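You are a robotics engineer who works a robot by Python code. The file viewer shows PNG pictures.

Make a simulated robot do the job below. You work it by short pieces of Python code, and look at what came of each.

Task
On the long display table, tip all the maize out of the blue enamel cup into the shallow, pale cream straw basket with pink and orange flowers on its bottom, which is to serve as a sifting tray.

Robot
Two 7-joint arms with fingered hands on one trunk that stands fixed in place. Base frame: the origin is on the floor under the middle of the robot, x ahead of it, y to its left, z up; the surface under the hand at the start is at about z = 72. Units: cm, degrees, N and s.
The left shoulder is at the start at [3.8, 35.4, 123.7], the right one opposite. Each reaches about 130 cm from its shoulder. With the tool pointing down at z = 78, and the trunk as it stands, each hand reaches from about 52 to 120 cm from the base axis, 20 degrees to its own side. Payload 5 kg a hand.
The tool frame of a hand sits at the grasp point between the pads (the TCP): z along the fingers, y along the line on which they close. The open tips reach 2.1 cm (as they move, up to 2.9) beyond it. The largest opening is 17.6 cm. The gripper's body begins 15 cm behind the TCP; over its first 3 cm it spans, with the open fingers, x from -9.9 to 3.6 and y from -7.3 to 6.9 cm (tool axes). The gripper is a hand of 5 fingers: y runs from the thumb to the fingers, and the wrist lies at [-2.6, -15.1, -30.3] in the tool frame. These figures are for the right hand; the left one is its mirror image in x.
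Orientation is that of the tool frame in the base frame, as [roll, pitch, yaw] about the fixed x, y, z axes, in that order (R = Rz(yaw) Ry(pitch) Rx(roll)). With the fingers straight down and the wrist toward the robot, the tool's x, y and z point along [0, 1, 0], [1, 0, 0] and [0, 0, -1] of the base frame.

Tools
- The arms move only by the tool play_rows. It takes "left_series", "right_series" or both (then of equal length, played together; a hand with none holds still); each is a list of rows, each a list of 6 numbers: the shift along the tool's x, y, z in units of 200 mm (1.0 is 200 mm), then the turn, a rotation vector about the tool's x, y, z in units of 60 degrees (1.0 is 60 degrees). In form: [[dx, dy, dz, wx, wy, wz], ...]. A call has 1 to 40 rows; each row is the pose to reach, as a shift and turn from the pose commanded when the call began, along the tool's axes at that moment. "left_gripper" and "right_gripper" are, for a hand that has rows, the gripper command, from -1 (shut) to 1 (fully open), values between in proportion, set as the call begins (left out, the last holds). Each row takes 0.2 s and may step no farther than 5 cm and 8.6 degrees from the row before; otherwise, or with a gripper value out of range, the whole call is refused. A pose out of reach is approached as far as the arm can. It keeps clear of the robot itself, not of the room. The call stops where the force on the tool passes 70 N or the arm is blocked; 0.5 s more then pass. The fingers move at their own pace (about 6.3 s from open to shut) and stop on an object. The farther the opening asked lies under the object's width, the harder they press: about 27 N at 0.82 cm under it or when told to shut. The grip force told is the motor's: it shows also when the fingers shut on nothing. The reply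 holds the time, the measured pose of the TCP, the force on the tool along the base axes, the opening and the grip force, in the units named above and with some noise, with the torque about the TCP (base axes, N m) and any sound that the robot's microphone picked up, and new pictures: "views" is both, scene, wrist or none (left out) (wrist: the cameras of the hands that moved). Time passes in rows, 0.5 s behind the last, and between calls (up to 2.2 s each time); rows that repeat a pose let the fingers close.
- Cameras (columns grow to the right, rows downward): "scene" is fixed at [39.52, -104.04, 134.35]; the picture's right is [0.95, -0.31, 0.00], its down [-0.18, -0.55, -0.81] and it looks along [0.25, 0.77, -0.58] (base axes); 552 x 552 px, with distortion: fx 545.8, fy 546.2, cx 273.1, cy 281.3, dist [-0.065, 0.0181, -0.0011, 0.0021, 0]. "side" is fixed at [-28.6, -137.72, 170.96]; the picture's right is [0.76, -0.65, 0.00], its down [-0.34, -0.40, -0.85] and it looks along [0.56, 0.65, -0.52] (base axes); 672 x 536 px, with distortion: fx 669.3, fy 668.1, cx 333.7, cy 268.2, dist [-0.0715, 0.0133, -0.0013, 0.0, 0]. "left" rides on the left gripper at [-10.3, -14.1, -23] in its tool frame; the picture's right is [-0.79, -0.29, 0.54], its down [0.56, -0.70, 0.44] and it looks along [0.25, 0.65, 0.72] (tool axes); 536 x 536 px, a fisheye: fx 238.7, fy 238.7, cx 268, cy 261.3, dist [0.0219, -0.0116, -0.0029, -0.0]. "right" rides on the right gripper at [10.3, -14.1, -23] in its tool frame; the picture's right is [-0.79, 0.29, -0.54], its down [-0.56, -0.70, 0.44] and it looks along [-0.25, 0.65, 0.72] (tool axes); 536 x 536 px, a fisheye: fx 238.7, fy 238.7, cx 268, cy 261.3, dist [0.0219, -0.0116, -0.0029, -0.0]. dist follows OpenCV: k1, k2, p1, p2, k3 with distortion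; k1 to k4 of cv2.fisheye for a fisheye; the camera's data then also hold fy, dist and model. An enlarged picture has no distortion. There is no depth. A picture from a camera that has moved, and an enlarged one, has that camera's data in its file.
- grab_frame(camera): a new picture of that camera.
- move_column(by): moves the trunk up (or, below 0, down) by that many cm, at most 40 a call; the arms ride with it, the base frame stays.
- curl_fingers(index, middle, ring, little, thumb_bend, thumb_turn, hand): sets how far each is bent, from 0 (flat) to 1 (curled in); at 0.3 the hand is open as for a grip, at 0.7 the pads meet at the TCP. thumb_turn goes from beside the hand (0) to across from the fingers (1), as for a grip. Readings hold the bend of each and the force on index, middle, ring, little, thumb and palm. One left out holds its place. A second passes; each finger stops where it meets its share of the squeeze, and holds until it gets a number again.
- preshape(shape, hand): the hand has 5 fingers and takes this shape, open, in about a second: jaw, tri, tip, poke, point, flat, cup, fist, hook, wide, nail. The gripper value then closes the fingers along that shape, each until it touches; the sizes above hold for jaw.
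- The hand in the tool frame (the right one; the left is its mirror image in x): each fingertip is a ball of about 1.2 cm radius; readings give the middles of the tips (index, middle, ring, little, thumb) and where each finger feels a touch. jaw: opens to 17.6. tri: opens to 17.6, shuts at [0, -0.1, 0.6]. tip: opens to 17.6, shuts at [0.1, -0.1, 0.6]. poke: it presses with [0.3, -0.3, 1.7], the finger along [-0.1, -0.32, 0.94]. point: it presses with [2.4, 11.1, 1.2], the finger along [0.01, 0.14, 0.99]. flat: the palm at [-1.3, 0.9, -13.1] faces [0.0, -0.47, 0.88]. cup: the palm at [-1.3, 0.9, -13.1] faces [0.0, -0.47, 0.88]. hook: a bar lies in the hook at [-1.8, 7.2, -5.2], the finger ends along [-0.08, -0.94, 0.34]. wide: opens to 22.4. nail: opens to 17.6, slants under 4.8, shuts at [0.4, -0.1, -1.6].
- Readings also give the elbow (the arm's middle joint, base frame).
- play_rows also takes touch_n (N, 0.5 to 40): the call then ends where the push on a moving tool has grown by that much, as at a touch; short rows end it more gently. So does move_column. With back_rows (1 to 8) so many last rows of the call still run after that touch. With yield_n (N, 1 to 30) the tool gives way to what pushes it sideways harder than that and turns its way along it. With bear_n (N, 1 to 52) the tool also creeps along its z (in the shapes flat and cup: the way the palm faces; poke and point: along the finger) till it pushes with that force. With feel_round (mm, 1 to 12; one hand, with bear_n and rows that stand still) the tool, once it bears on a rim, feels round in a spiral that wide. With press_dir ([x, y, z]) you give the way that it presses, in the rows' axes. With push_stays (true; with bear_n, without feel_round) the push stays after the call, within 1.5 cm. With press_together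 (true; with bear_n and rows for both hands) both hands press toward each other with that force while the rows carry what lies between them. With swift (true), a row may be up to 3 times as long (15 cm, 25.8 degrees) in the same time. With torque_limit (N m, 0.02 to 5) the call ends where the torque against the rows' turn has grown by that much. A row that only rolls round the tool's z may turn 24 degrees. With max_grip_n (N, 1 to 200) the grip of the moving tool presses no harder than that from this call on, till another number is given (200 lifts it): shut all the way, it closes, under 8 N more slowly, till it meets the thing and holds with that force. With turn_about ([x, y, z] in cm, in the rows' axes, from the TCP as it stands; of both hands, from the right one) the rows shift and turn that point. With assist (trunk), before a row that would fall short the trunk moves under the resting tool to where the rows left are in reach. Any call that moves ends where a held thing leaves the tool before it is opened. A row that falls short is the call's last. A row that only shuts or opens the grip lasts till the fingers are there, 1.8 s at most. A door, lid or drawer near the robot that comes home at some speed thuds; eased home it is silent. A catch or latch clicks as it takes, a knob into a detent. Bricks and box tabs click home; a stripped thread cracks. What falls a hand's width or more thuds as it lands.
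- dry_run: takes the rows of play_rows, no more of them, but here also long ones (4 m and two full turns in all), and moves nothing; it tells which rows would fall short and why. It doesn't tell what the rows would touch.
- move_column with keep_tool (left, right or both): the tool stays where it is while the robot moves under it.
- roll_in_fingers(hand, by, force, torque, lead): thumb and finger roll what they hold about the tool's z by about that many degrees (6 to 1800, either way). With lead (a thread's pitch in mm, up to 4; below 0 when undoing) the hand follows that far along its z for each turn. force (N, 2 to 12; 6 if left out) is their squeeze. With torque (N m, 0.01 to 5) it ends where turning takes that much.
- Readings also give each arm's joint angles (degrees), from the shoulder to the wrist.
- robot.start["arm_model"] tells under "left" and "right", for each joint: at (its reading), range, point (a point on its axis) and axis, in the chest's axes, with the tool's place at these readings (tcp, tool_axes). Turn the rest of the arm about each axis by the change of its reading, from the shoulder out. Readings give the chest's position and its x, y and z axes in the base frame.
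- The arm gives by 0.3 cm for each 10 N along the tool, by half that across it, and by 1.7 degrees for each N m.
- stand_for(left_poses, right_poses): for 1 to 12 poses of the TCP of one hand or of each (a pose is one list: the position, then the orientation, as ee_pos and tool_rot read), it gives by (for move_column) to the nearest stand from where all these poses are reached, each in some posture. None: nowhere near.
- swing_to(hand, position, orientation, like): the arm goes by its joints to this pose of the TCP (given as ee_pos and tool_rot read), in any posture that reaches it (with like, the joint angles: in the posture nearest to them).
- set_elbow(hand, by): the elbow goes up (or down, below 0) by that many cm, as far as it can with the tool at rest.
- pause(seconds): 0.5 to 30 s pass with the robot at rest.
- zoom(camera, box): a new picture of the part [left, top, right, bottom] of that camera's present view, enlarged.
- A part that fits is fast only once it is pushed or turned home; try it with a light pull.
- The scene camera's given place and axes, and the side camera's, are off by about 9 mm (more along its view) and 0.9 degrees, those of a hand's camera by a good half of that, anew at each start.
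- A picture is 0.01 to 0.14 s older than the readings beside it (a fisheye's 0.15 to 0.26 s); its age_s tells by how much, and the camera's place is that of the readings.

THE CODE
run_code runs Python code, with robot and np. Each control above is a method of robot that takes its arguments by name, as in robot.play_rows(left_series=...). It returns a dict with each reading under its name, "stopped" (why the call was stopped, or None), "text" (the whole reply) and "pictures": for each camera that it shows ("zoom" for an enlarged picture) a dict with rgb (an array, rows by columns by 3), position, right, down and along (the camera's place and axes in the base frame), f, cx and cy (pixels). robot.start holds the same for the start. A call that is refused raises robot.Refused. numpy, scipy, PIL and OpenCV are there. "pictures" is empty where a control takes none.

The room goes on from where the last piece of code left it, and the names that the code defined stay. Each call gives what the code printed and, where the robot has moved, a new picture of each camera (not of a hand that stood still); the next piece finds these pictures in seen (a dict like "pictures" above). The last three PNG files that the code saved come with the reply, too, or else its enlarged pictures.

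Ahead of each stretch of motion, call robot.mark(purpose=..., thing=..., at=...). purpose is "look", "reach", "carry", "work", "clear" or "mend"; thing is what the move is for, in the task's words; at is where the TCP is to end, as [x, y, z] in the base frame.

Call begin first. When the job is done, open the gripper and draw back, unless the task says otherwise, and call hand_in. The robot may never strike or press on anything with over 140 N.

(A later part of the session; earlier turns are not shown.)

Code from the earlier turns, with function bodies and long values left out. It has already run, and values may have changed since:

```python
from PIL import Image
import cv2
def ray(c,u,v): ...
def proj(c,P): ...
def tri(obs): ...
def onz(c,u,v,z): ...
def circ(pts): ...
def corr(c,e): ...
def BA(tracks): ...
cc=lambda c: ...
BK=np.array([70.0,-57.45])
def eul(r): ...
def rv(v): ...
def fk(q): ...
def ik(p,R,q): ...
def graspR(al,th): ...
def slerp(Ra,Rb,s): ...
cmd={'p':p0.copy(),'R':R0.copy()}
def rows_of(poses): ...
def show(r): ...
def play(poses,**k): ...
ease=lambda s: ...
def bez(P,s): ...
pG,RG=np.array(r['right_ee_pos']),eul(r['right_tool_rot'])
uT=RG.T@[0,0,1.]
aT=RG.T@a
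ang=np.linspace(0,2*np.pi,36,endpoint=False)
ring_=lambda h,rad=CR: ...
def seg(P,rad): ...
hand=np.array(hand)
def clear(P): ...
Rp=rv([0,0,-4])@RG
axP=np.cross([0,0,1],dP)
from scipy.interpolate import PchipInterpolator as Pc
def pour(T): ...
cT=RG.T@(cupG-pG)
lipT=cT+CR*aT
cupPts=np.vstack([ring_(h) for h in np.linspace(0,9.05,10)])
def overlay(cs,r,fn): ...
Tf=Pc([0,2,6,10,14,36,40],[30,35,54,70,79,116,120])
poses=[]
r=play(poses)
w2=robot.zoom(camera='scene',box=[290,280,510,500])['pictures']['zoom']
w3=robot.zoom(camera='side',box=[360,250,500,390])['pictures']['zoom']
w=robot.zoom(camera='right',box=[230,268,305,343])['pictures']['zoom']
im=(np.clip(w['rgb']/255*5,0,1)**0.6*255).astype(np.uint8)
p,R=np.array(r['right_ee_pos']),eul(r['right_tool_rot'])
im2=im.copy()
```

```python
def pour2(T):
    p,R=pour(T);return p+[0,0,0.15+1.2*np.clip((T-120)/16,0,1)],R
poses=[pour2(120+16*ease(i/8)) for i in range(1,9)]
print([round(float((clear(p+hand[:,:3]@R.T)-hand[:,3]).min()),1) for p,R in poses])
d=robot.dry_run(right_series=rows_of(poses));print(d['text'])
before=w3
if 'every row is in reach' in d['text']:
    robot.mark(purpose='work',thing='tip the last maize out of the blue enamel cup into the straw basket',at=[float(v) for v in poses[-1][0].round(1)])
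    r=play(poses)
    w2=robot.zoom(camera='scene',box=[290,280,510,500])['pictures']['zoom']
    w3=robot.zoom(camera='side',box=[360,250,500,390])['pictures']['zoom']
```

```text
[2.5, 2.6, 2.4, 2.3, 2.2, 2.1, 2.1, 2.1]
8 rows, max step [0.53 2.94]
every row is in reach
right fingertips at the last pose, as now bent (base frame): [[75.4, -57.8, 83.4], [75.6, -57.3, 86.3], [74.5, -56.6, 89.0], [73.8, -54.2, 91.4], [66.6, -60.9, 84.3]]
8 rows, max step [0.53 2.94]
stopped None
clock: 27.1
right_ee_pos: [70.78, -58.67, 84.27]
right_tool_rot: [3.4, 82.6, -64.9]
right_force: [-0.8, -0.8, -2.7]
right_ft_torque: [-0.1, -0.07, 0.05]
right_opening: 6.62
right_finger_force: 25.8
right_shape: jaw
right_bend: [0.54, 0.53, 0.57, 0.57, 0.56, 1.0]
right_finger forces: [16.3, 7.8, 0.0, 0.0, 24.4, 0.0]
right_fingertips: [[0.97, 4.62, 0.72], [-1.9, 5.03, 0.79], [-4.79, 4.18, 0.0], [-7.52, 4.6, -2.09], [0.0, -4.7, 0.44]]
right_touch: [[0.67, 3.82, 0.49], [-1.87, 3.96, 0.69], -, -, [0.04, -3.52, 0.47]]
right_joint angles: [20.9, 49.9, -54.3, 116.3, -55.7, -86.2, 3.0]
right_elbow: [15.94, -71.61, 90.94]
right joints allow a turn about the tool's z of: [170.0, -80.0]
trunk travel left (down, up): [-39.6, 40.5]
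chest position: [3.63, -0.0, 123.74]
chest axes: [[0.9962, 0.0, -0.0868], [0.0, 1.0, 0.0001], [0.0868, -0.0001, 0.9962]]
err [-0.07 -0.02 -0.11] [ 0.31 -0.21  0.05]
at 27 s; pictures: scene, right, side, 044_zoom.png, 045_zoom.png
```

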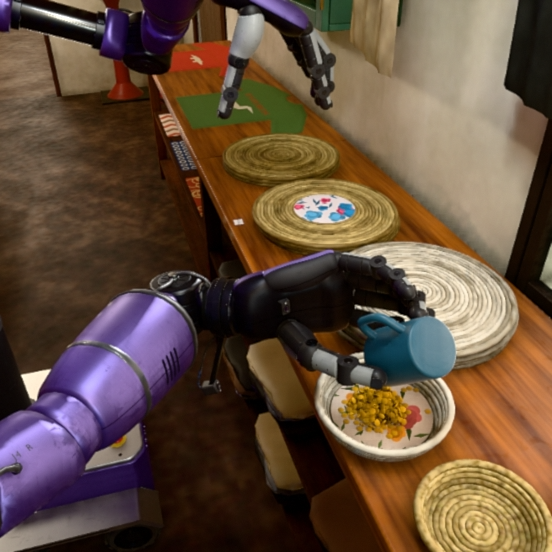

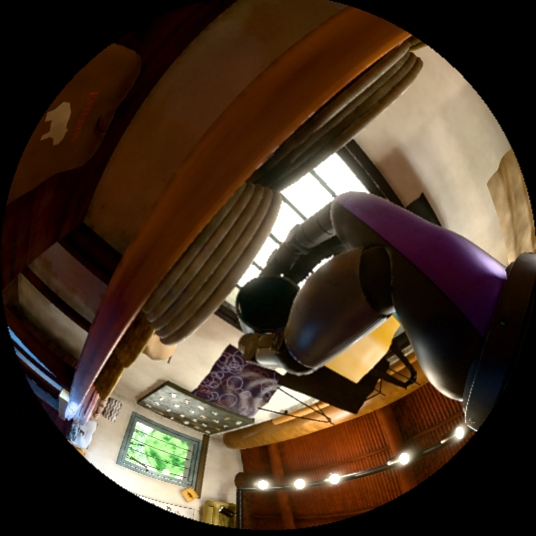

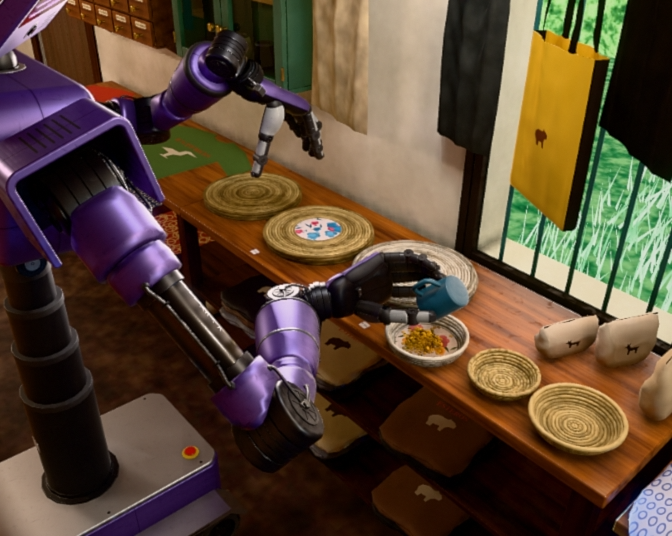

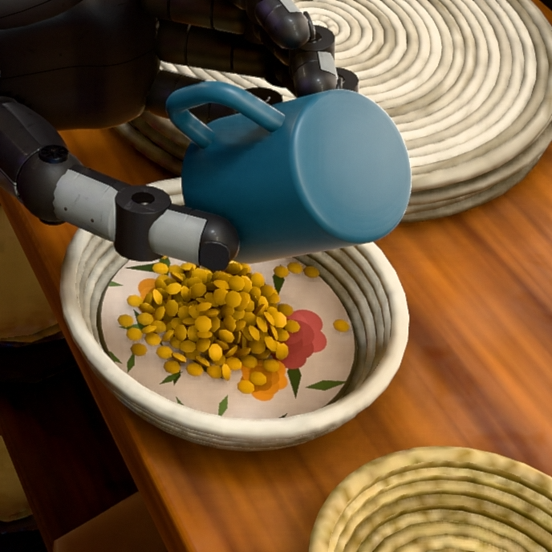

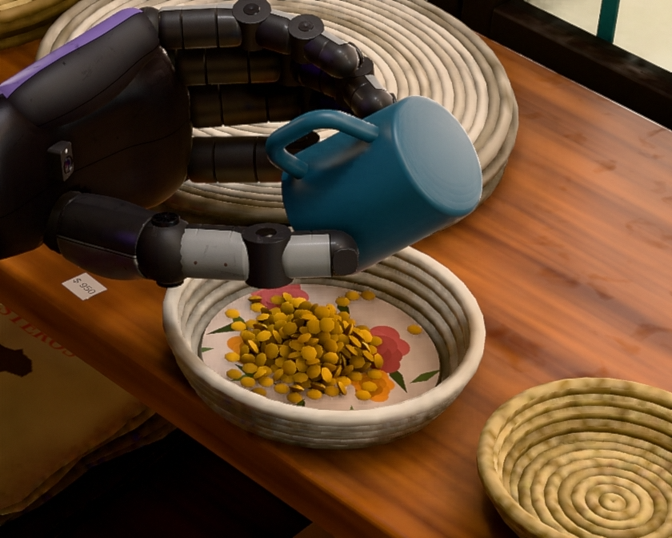

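```python
pS=cmd['p'].copy();pe=pG+[0,0,1.5];N=34;poses=[]
for i in range(1,N+1):
    T=136*(1-ease(min(1,i/27)));s=ease(i/N)
    p=bez([pS,pS+[0,-1,7],pS+[0,-2,6],pS+[-1,6,5],pe+[0,-5,9],pe+[0,0,7],pe],s)
    poses.append((p,rv(axP*T)@slerp(Rp,RG,s)))
LH=np.array([[61.5,-3.8,101],[61.5,-3.8,112],[57.4,-14.2,124.3],[81.5,-4.9,101],[56,-1,131],[50.9,37,106.6]])
print([(float(clear(p+cupPts@R.T).min().round(1)),float((clear(p+hand[:,:3]@R.T)-hand[:,3]).min().round(1)),int((np.linalg.norm((p+hand[:,:3]@R.T)[:,None]-LH,axis=2).min(1)-hand[:,3]).min())) for p,R in poses])
d=robot.dry_run(right_series=rows_of(poses));print(d['text'])
if 'every row is in reach' in d['text'] and min(clear(p+cupPts@R.T).min() for p,R in poses)>1.2:
    robot.mark(purpose='carry',thing='empty blue enamel cup, back to its place on the table',at=[float(v) for v in pG.round(1)])
    r=play(poses)
    w1=robot.zoom(camera='right',box=[205,235,355,385])['pictures']['zoom']
    w2=robot.zoom(camera='left',box=[370,275,460,365])['pictures']['zoom']
    w3=robot.zoom(camera='scene',box=[290,280,510,500])['pictures']['zoom']
```

```text
[(7.6, 2.3, 31), (7.8, 2.9, 30), (8.1, 3.8, 29), (8.6, 5.0, 29), (9.0, 6.5, 28), (9.5, 7.8, 28), (9.9, 8.9, 27), (10.2, 9.8, 26), (10.2, 10.3, 24), (9.9, 10.7, 24), (9.5, 10.9, 23), (9.4, 11.0, 24), (9.6, 10.8, 25), (9.5, 10.6, 26), (8.4, 10.5, 26), (6.6, 10.5, 27), (5.8, 10.5, 25), (5.2, 10.1, 24), (4.8, 9.7, 23), (4.6, 9.2, 22), (4.5, 8.4, 21), (4.4, 7.6, 21), (4.2, 6.7, 19), (3.9, 5.9, 18), (4.1, 5.3, 17), (4.5, 4.3, 16), (4.9, 3.5, 16), (4.5, 2.8, 16), (3.7, 2.2, 17), (3.0, 1.6, 17), (2.4, 1.1, 17), (1.9, 0.8, 18), (1.6, 0.6, 18), (1.5, 0.5, 18)]
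34 rows, max step [3.42 7.55]
every row is in reach
right fingertips at the last pose, as now bent (base frame): [[70.6, -15.7, 80.6], [71.9, -17.6, 78.8], [72.4, -20.4, 77.6], [74.2, -23.3, 77.6], [62.6, -20.6, 80.2]]
34 rows, max step [3.42 7.55]
stopped None
clock: 34.1
right_ee_pos: [67.02, -18.85, 80.5]
right_tool_rot: [179.9, -38.5, 115.9]
right_force: [-0.2, -0.2, -0.8]
right_ft_torque: [0.01, -0.04, -0.02]
right_opening: 6.62
right_finger_force: 25.9
right_shape: jaw
right_bend: [0.54, 0.53, 0.57, 0.57, 0.55, 1.0]
right_finger forces: [15.9, 8.4, 0.0, 0.0, 24.8, 0.0]
right_fingertips: [[0.97, 4.62, 0.72], [-1.9, 5.03, 0.79], [-4.79, 4.18, 0.0], [-7.52, 4.6, -2.09], [0.0, -4.7, 0.44]]
right_touch: [[0.69, 3.76, 0.57], [-1.93, 3.94, 0.64], -, -, [-0.03, -3.56, 0.5]]
right_joint angles: [23.5, 27.4, -11.6, 109.6, 67.7, -79.4, 15.2]
right_elbow: [21.78, -57.69, 82.56]
right joints allow a turn about the tool's z of: [160.0, -170.0]
trunk travel left (down, up): [-39.6, 40.5]
chest position: [3.57, 0.07, 123.85]
chest axes: [[0.9963, 0.0, -0.0864], [0.0, 1.0, 0.0001], [0.0864, -0.0001, 0.9963]]
err [ 0.1  -0.06 -0.19] [ 0.26 -0.31 -0.31]
at 34 s; pictures: scene, right, side, 049_zoom.png, 050_zoom.png, 051_zoom.png
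```

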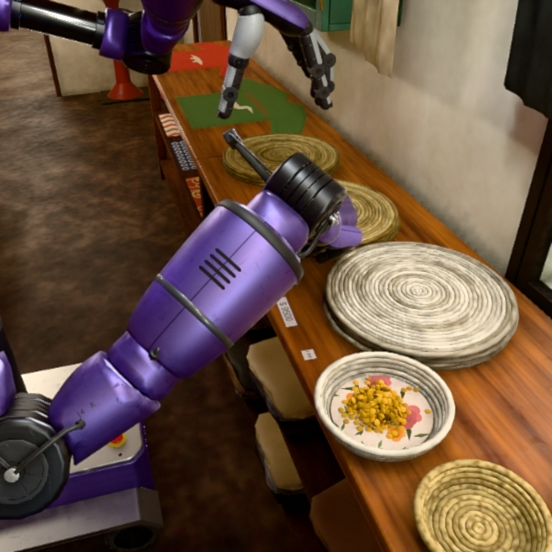

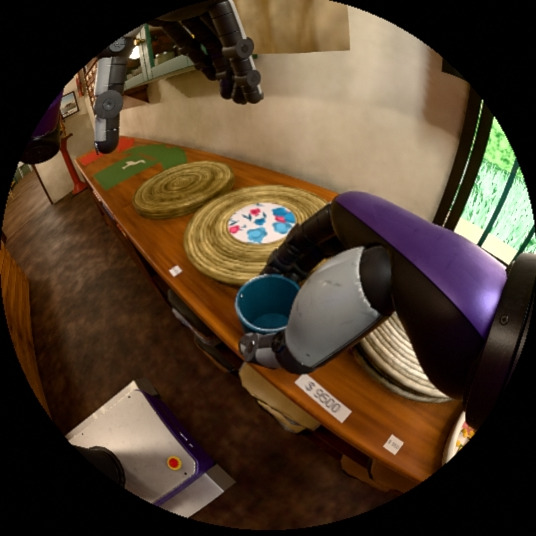

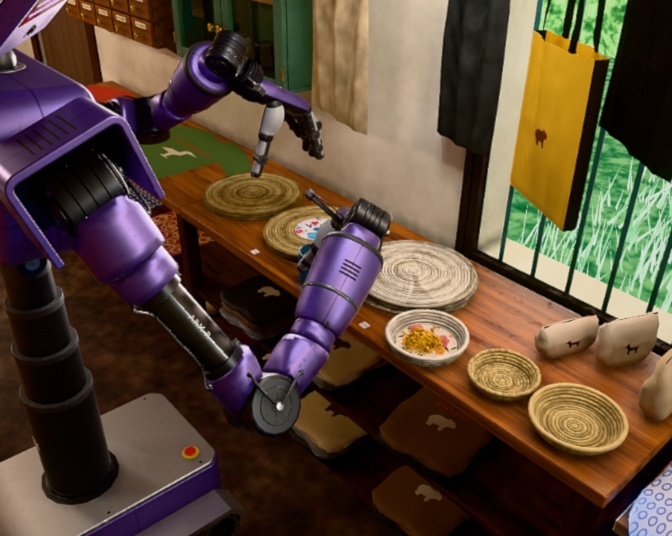

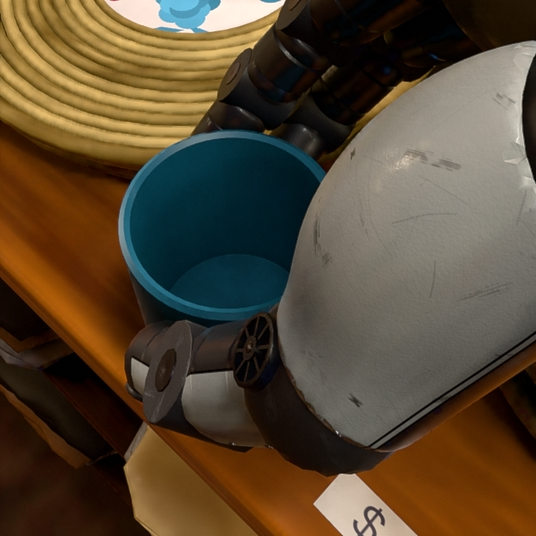

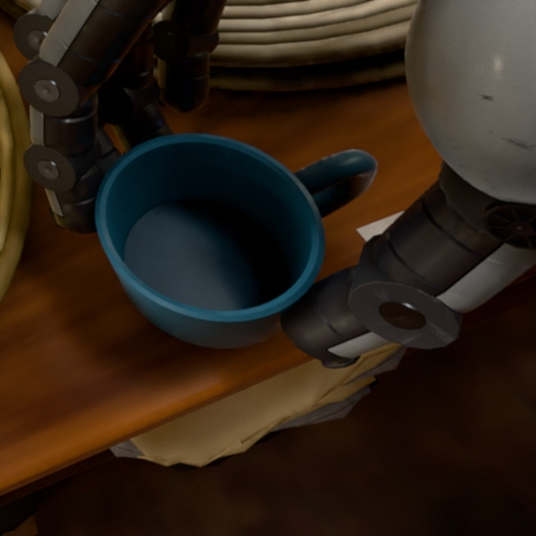

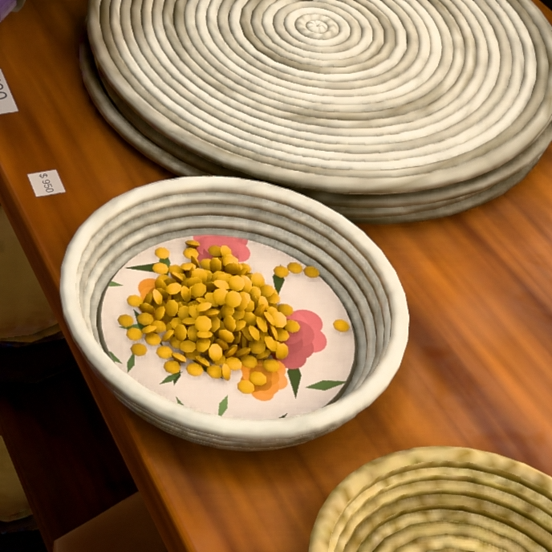

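```python
cmd['p']=0.5*(cmd['p']+np.array(r['right_ee_pos']));pS=cmd['p'].copy()
pe=pG+[0,0,-0.15]
poses=[(pS+(pe-pS)*s,cmd['R']) for s in (0.25,0.5,0.7,0.85,0.94,1)]
robot.mark(purpose='carry',thing='empty blue enamel cup, set down in its place',at=[float(v) for v in pG.round(1)])
r=play(poses,touch_n=3)
```

```text
6 rows, max step [0.39 0.  ]
stopped stopped in row 6 (right hand): the force on the tool changed by as much as was asked; the commanded pose now lies on the row's line, as far along as the tool got
clock: 36.0
right_ee_pos: [66.92, -18.92, 79.26]
right_tool_rot: [179.9, -38.5, 116.0]
right_force: [0.2, 0.3, -1.0]
right_ft_torque: [-0.01, 0.0, -0.01]
right_opening: 6.6
right_finger_force: 25.7
right_shape: jaw
right_bend: [0.54, 0.53, 0.57, 0.57, 0.55, 1.0]
right_finger forces: [15.6, 7.5, 0.0, 0.0, 24.6, 0.0]
right_fingertips: [[1.01, 4.56, 0.75], [-1.9, 5.03, 0.79], [-4.79, 4.18, 0.0], [-7.52, 4.6, -2.09], [0.08, -4.7, 0.55]]
right_touch: [[0.78, 3.82, 0.48], [-1.91, 4.05, 0.74], -, -, [0.12, -3.71, 0.49]]
right_joint angles: [22.7, 27.4, -11.8, 109.2, 67.4, -78.5, 14.3]
right_elbow: [21.54, -57.7, 82.46]
right joints allow a turn about the tool's z of: [160.0, -170.0]
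trunk travel left (down, up): [-39.6, 40.5]
chest position: [3.56, 0.06, 123.85]
chest axes: [[0.9963, 0.0, -0.0864], [0.0, 1.0, 0.0002], [0.0864, -0.0002, 0.9963]]
stopped in row 6 (right hand): the force on the tool changed by as much as was asked; the commanded pose now lies on the row's line, as far along as the tool got
err [ 0.   -0.13  0.22] [ 0.26 -0.31 -0.21]
at 36 s; pictures: scene, right, side
```

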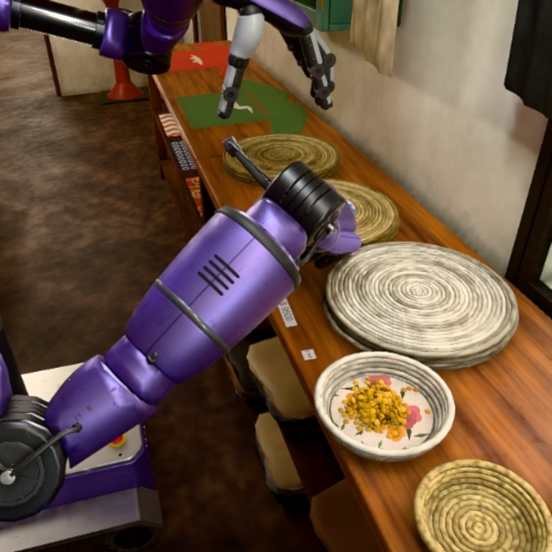

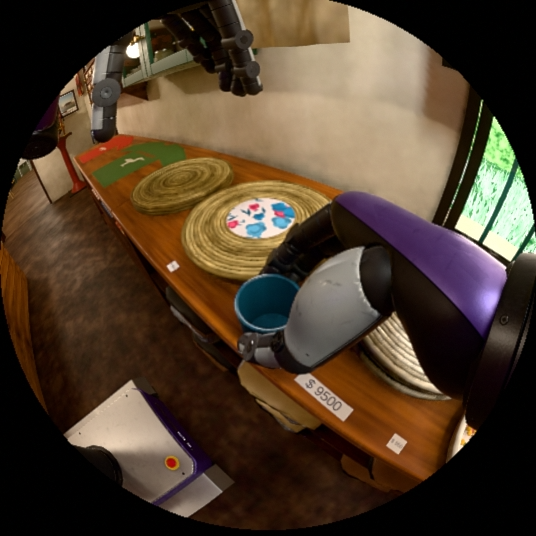

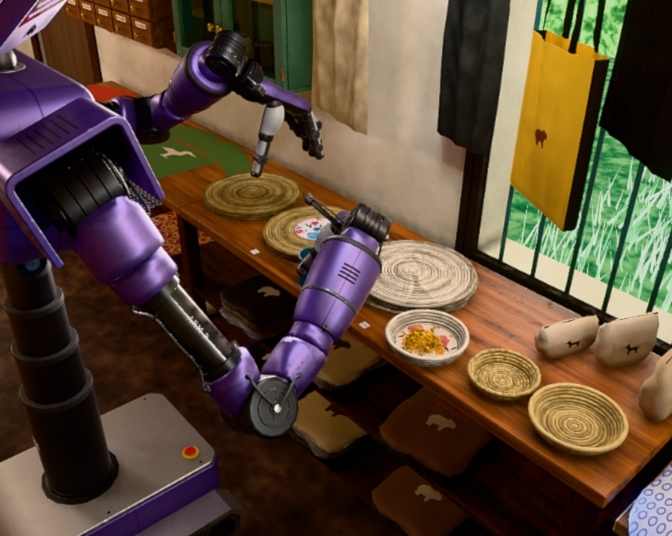

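```python
pS,RS=cmd['p'].copy(),cmd['R'].copy()
pe=pS+[0,-14,20]
robot.mark(purpose='clear',thing='blue enamel cup',at=[float(v) for v in pe.round(1)])
r=play([(pS,RS)],right_gripper=0.1)
if r['right_opening']>9 and max(r['right_finger forces'])<1:
    N=13
    poses=[(bez([pS,pS+[0.3,-1.5,7],pe],0.85*ease(i/N)+0.15*np.sin(np.pi/2*i/N)),RS) for i in range(1,N+1)]
    r=play(poses,right_gripper=1)
    w1=robot.zoom(camera='left',box=[370,275,460,365])['pictures']['zoom']
    w2=robot.zoom(camera='scene',box=[240,250,540,550])['pictures']['zoom']
    w3=robot.zoom(camera='side',box=[270,220,530,480])['pictures']['zoom']
```

```text
1 rows, max step [0. 0.]
stopped None
clock: 37.6
right_ee_pos: [66.94, -18.88, 79.26]
right_tool_rot: [180.0, -38.5, 115.9]
right_force: [0.8, 0.4, -0.5]
right_mean force: [-0.13, 0.07, -0.1]
right_ft_torque: [-0.02, 0.02, 0.01]
right_opening: 9.77
right_finger_force: 0.0
right_shape: jaw
right_bend: [0.48, 0.48, 0.48, 0.48, 0.47, 1.0]
right_finger forces: [0.0, 0.1, 0.0, 0.1, 0.0, 0.1]
right_fingertips: [[1.08, 6.04, 0.76], [-1.88, 6.05, 0.79], [-4.82, 6.07, -0.06], [-7.3, 6.51, -2.04], [0.03, -6.34, 0.62]]
right_joint angles: [22.7, 27.3, -11.8, 109.1, 67.4, -78.5, 14.3]
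right_elbow: [21.76, -57.58, 82.34]
right joints allow a turn about the tool's z of: [160.0, -170.0]
trunk travel left (down, up): [-39.6, 40.5]
chest position: [3.57, 0.07, 123.85]
chest axes: [[0.9963, 0.0, -0.0864], [0.0, 1.0, 0.0001], [0.0864, -0.0001, 0.9963]]
err [0.02 0.04 0.  ] [-0.03  0.07 -0.04]
13 rows, max step [2.94 0.  ]
stopped None
clock: 40.7
right_ee_pos: [66.83, -32.78, 99.25]
right_tool_rot: [180.0, -38.2, 116.1]
right_force: [0.9, 0.0, -0.3]
right_ft_torque: [0.08, 0.05, 0.06]
right_opening: 16.97
right_finger_force: 0.1
right_shape: jaw
right_bend: [0.3, 0.3, 0.3, 0.31, 0.32, 0.97]
right_finger forces: [0.0, 0.0, 0.0, 0.0, 0.0, 0.0]
right_fingertips: [[1.04, 9.98, 0.61], [-1.89, 10.12, 0.6], [-4.8, 10.08, 0.11], [-7.51, 9.82, -3.36], [0.05, -10.24, 0.34]]
right_joint angles: [34.9, 38.3, -1.0, 109.8, 84.0, -93.1, 20.3]
right_elbow: [27.2, -66.1, 91.67]
right joints allow a turn about the tool's z of: [190.0, -120.0]
trunk travel left (down, up): [-39.6, 40.5]
chest position: [3.65, -0.04, 123.74]
chest axes: [[0.9962, 0.0, -0.0869], [0.0, 1.0, 0.0001], [0.0869, -0.0001, 0.9962]]
err [-0.09  0.14 -0.01] [-0.3  -0.06  0.16]
at 43 s; pictures: scene, right, side, 057_zoom.png, 058_zoom.png, 059_zoom.png
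```

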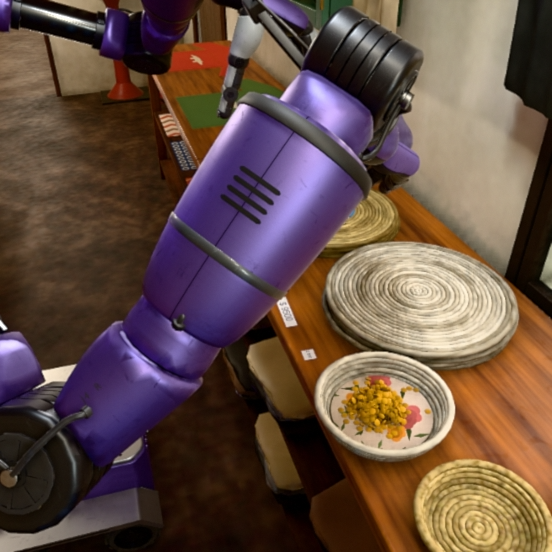

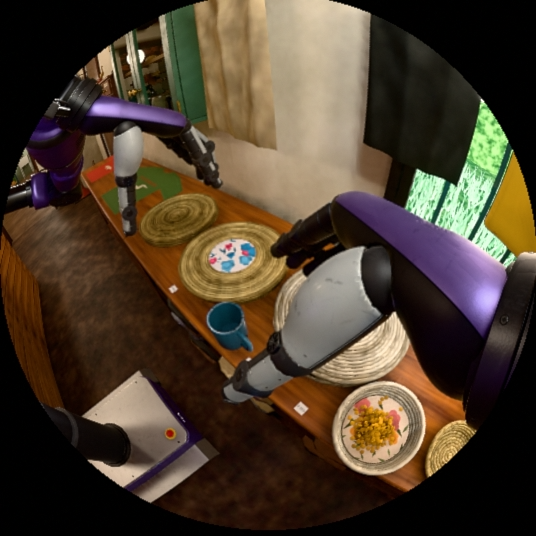

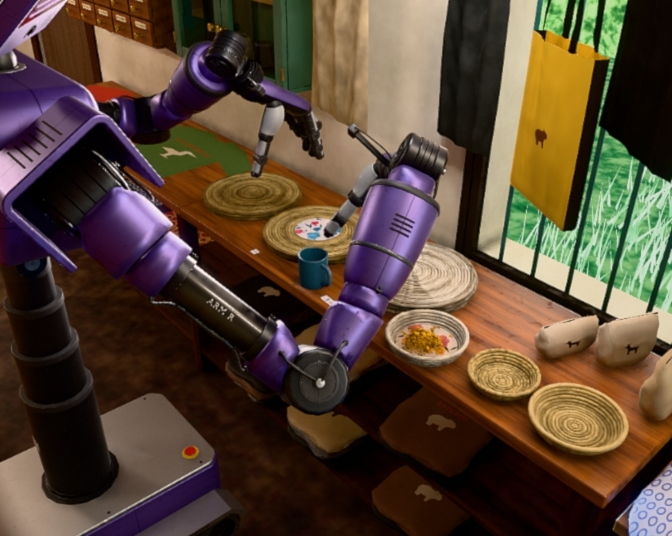

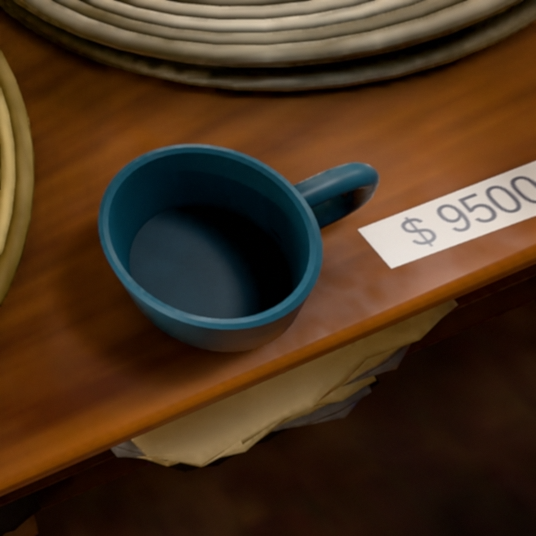

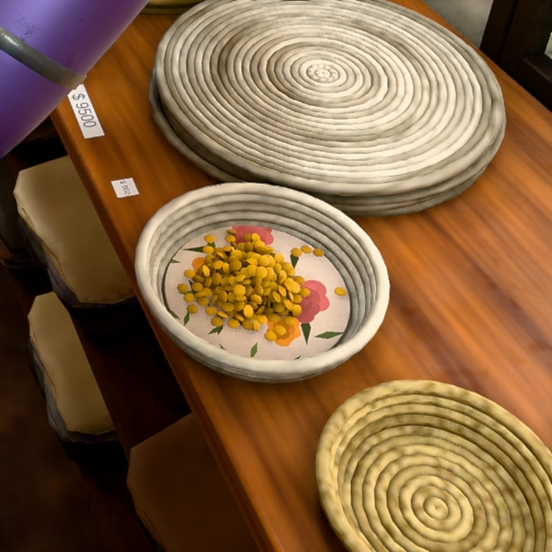

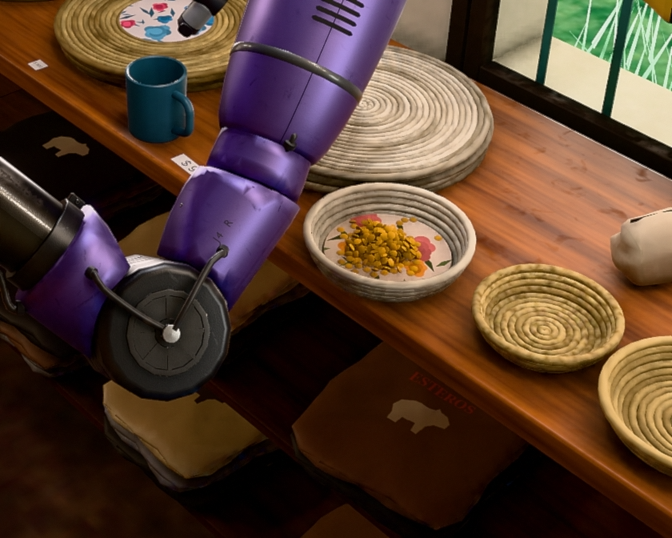

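Request:
hand_in()

```text
Handed in.
```

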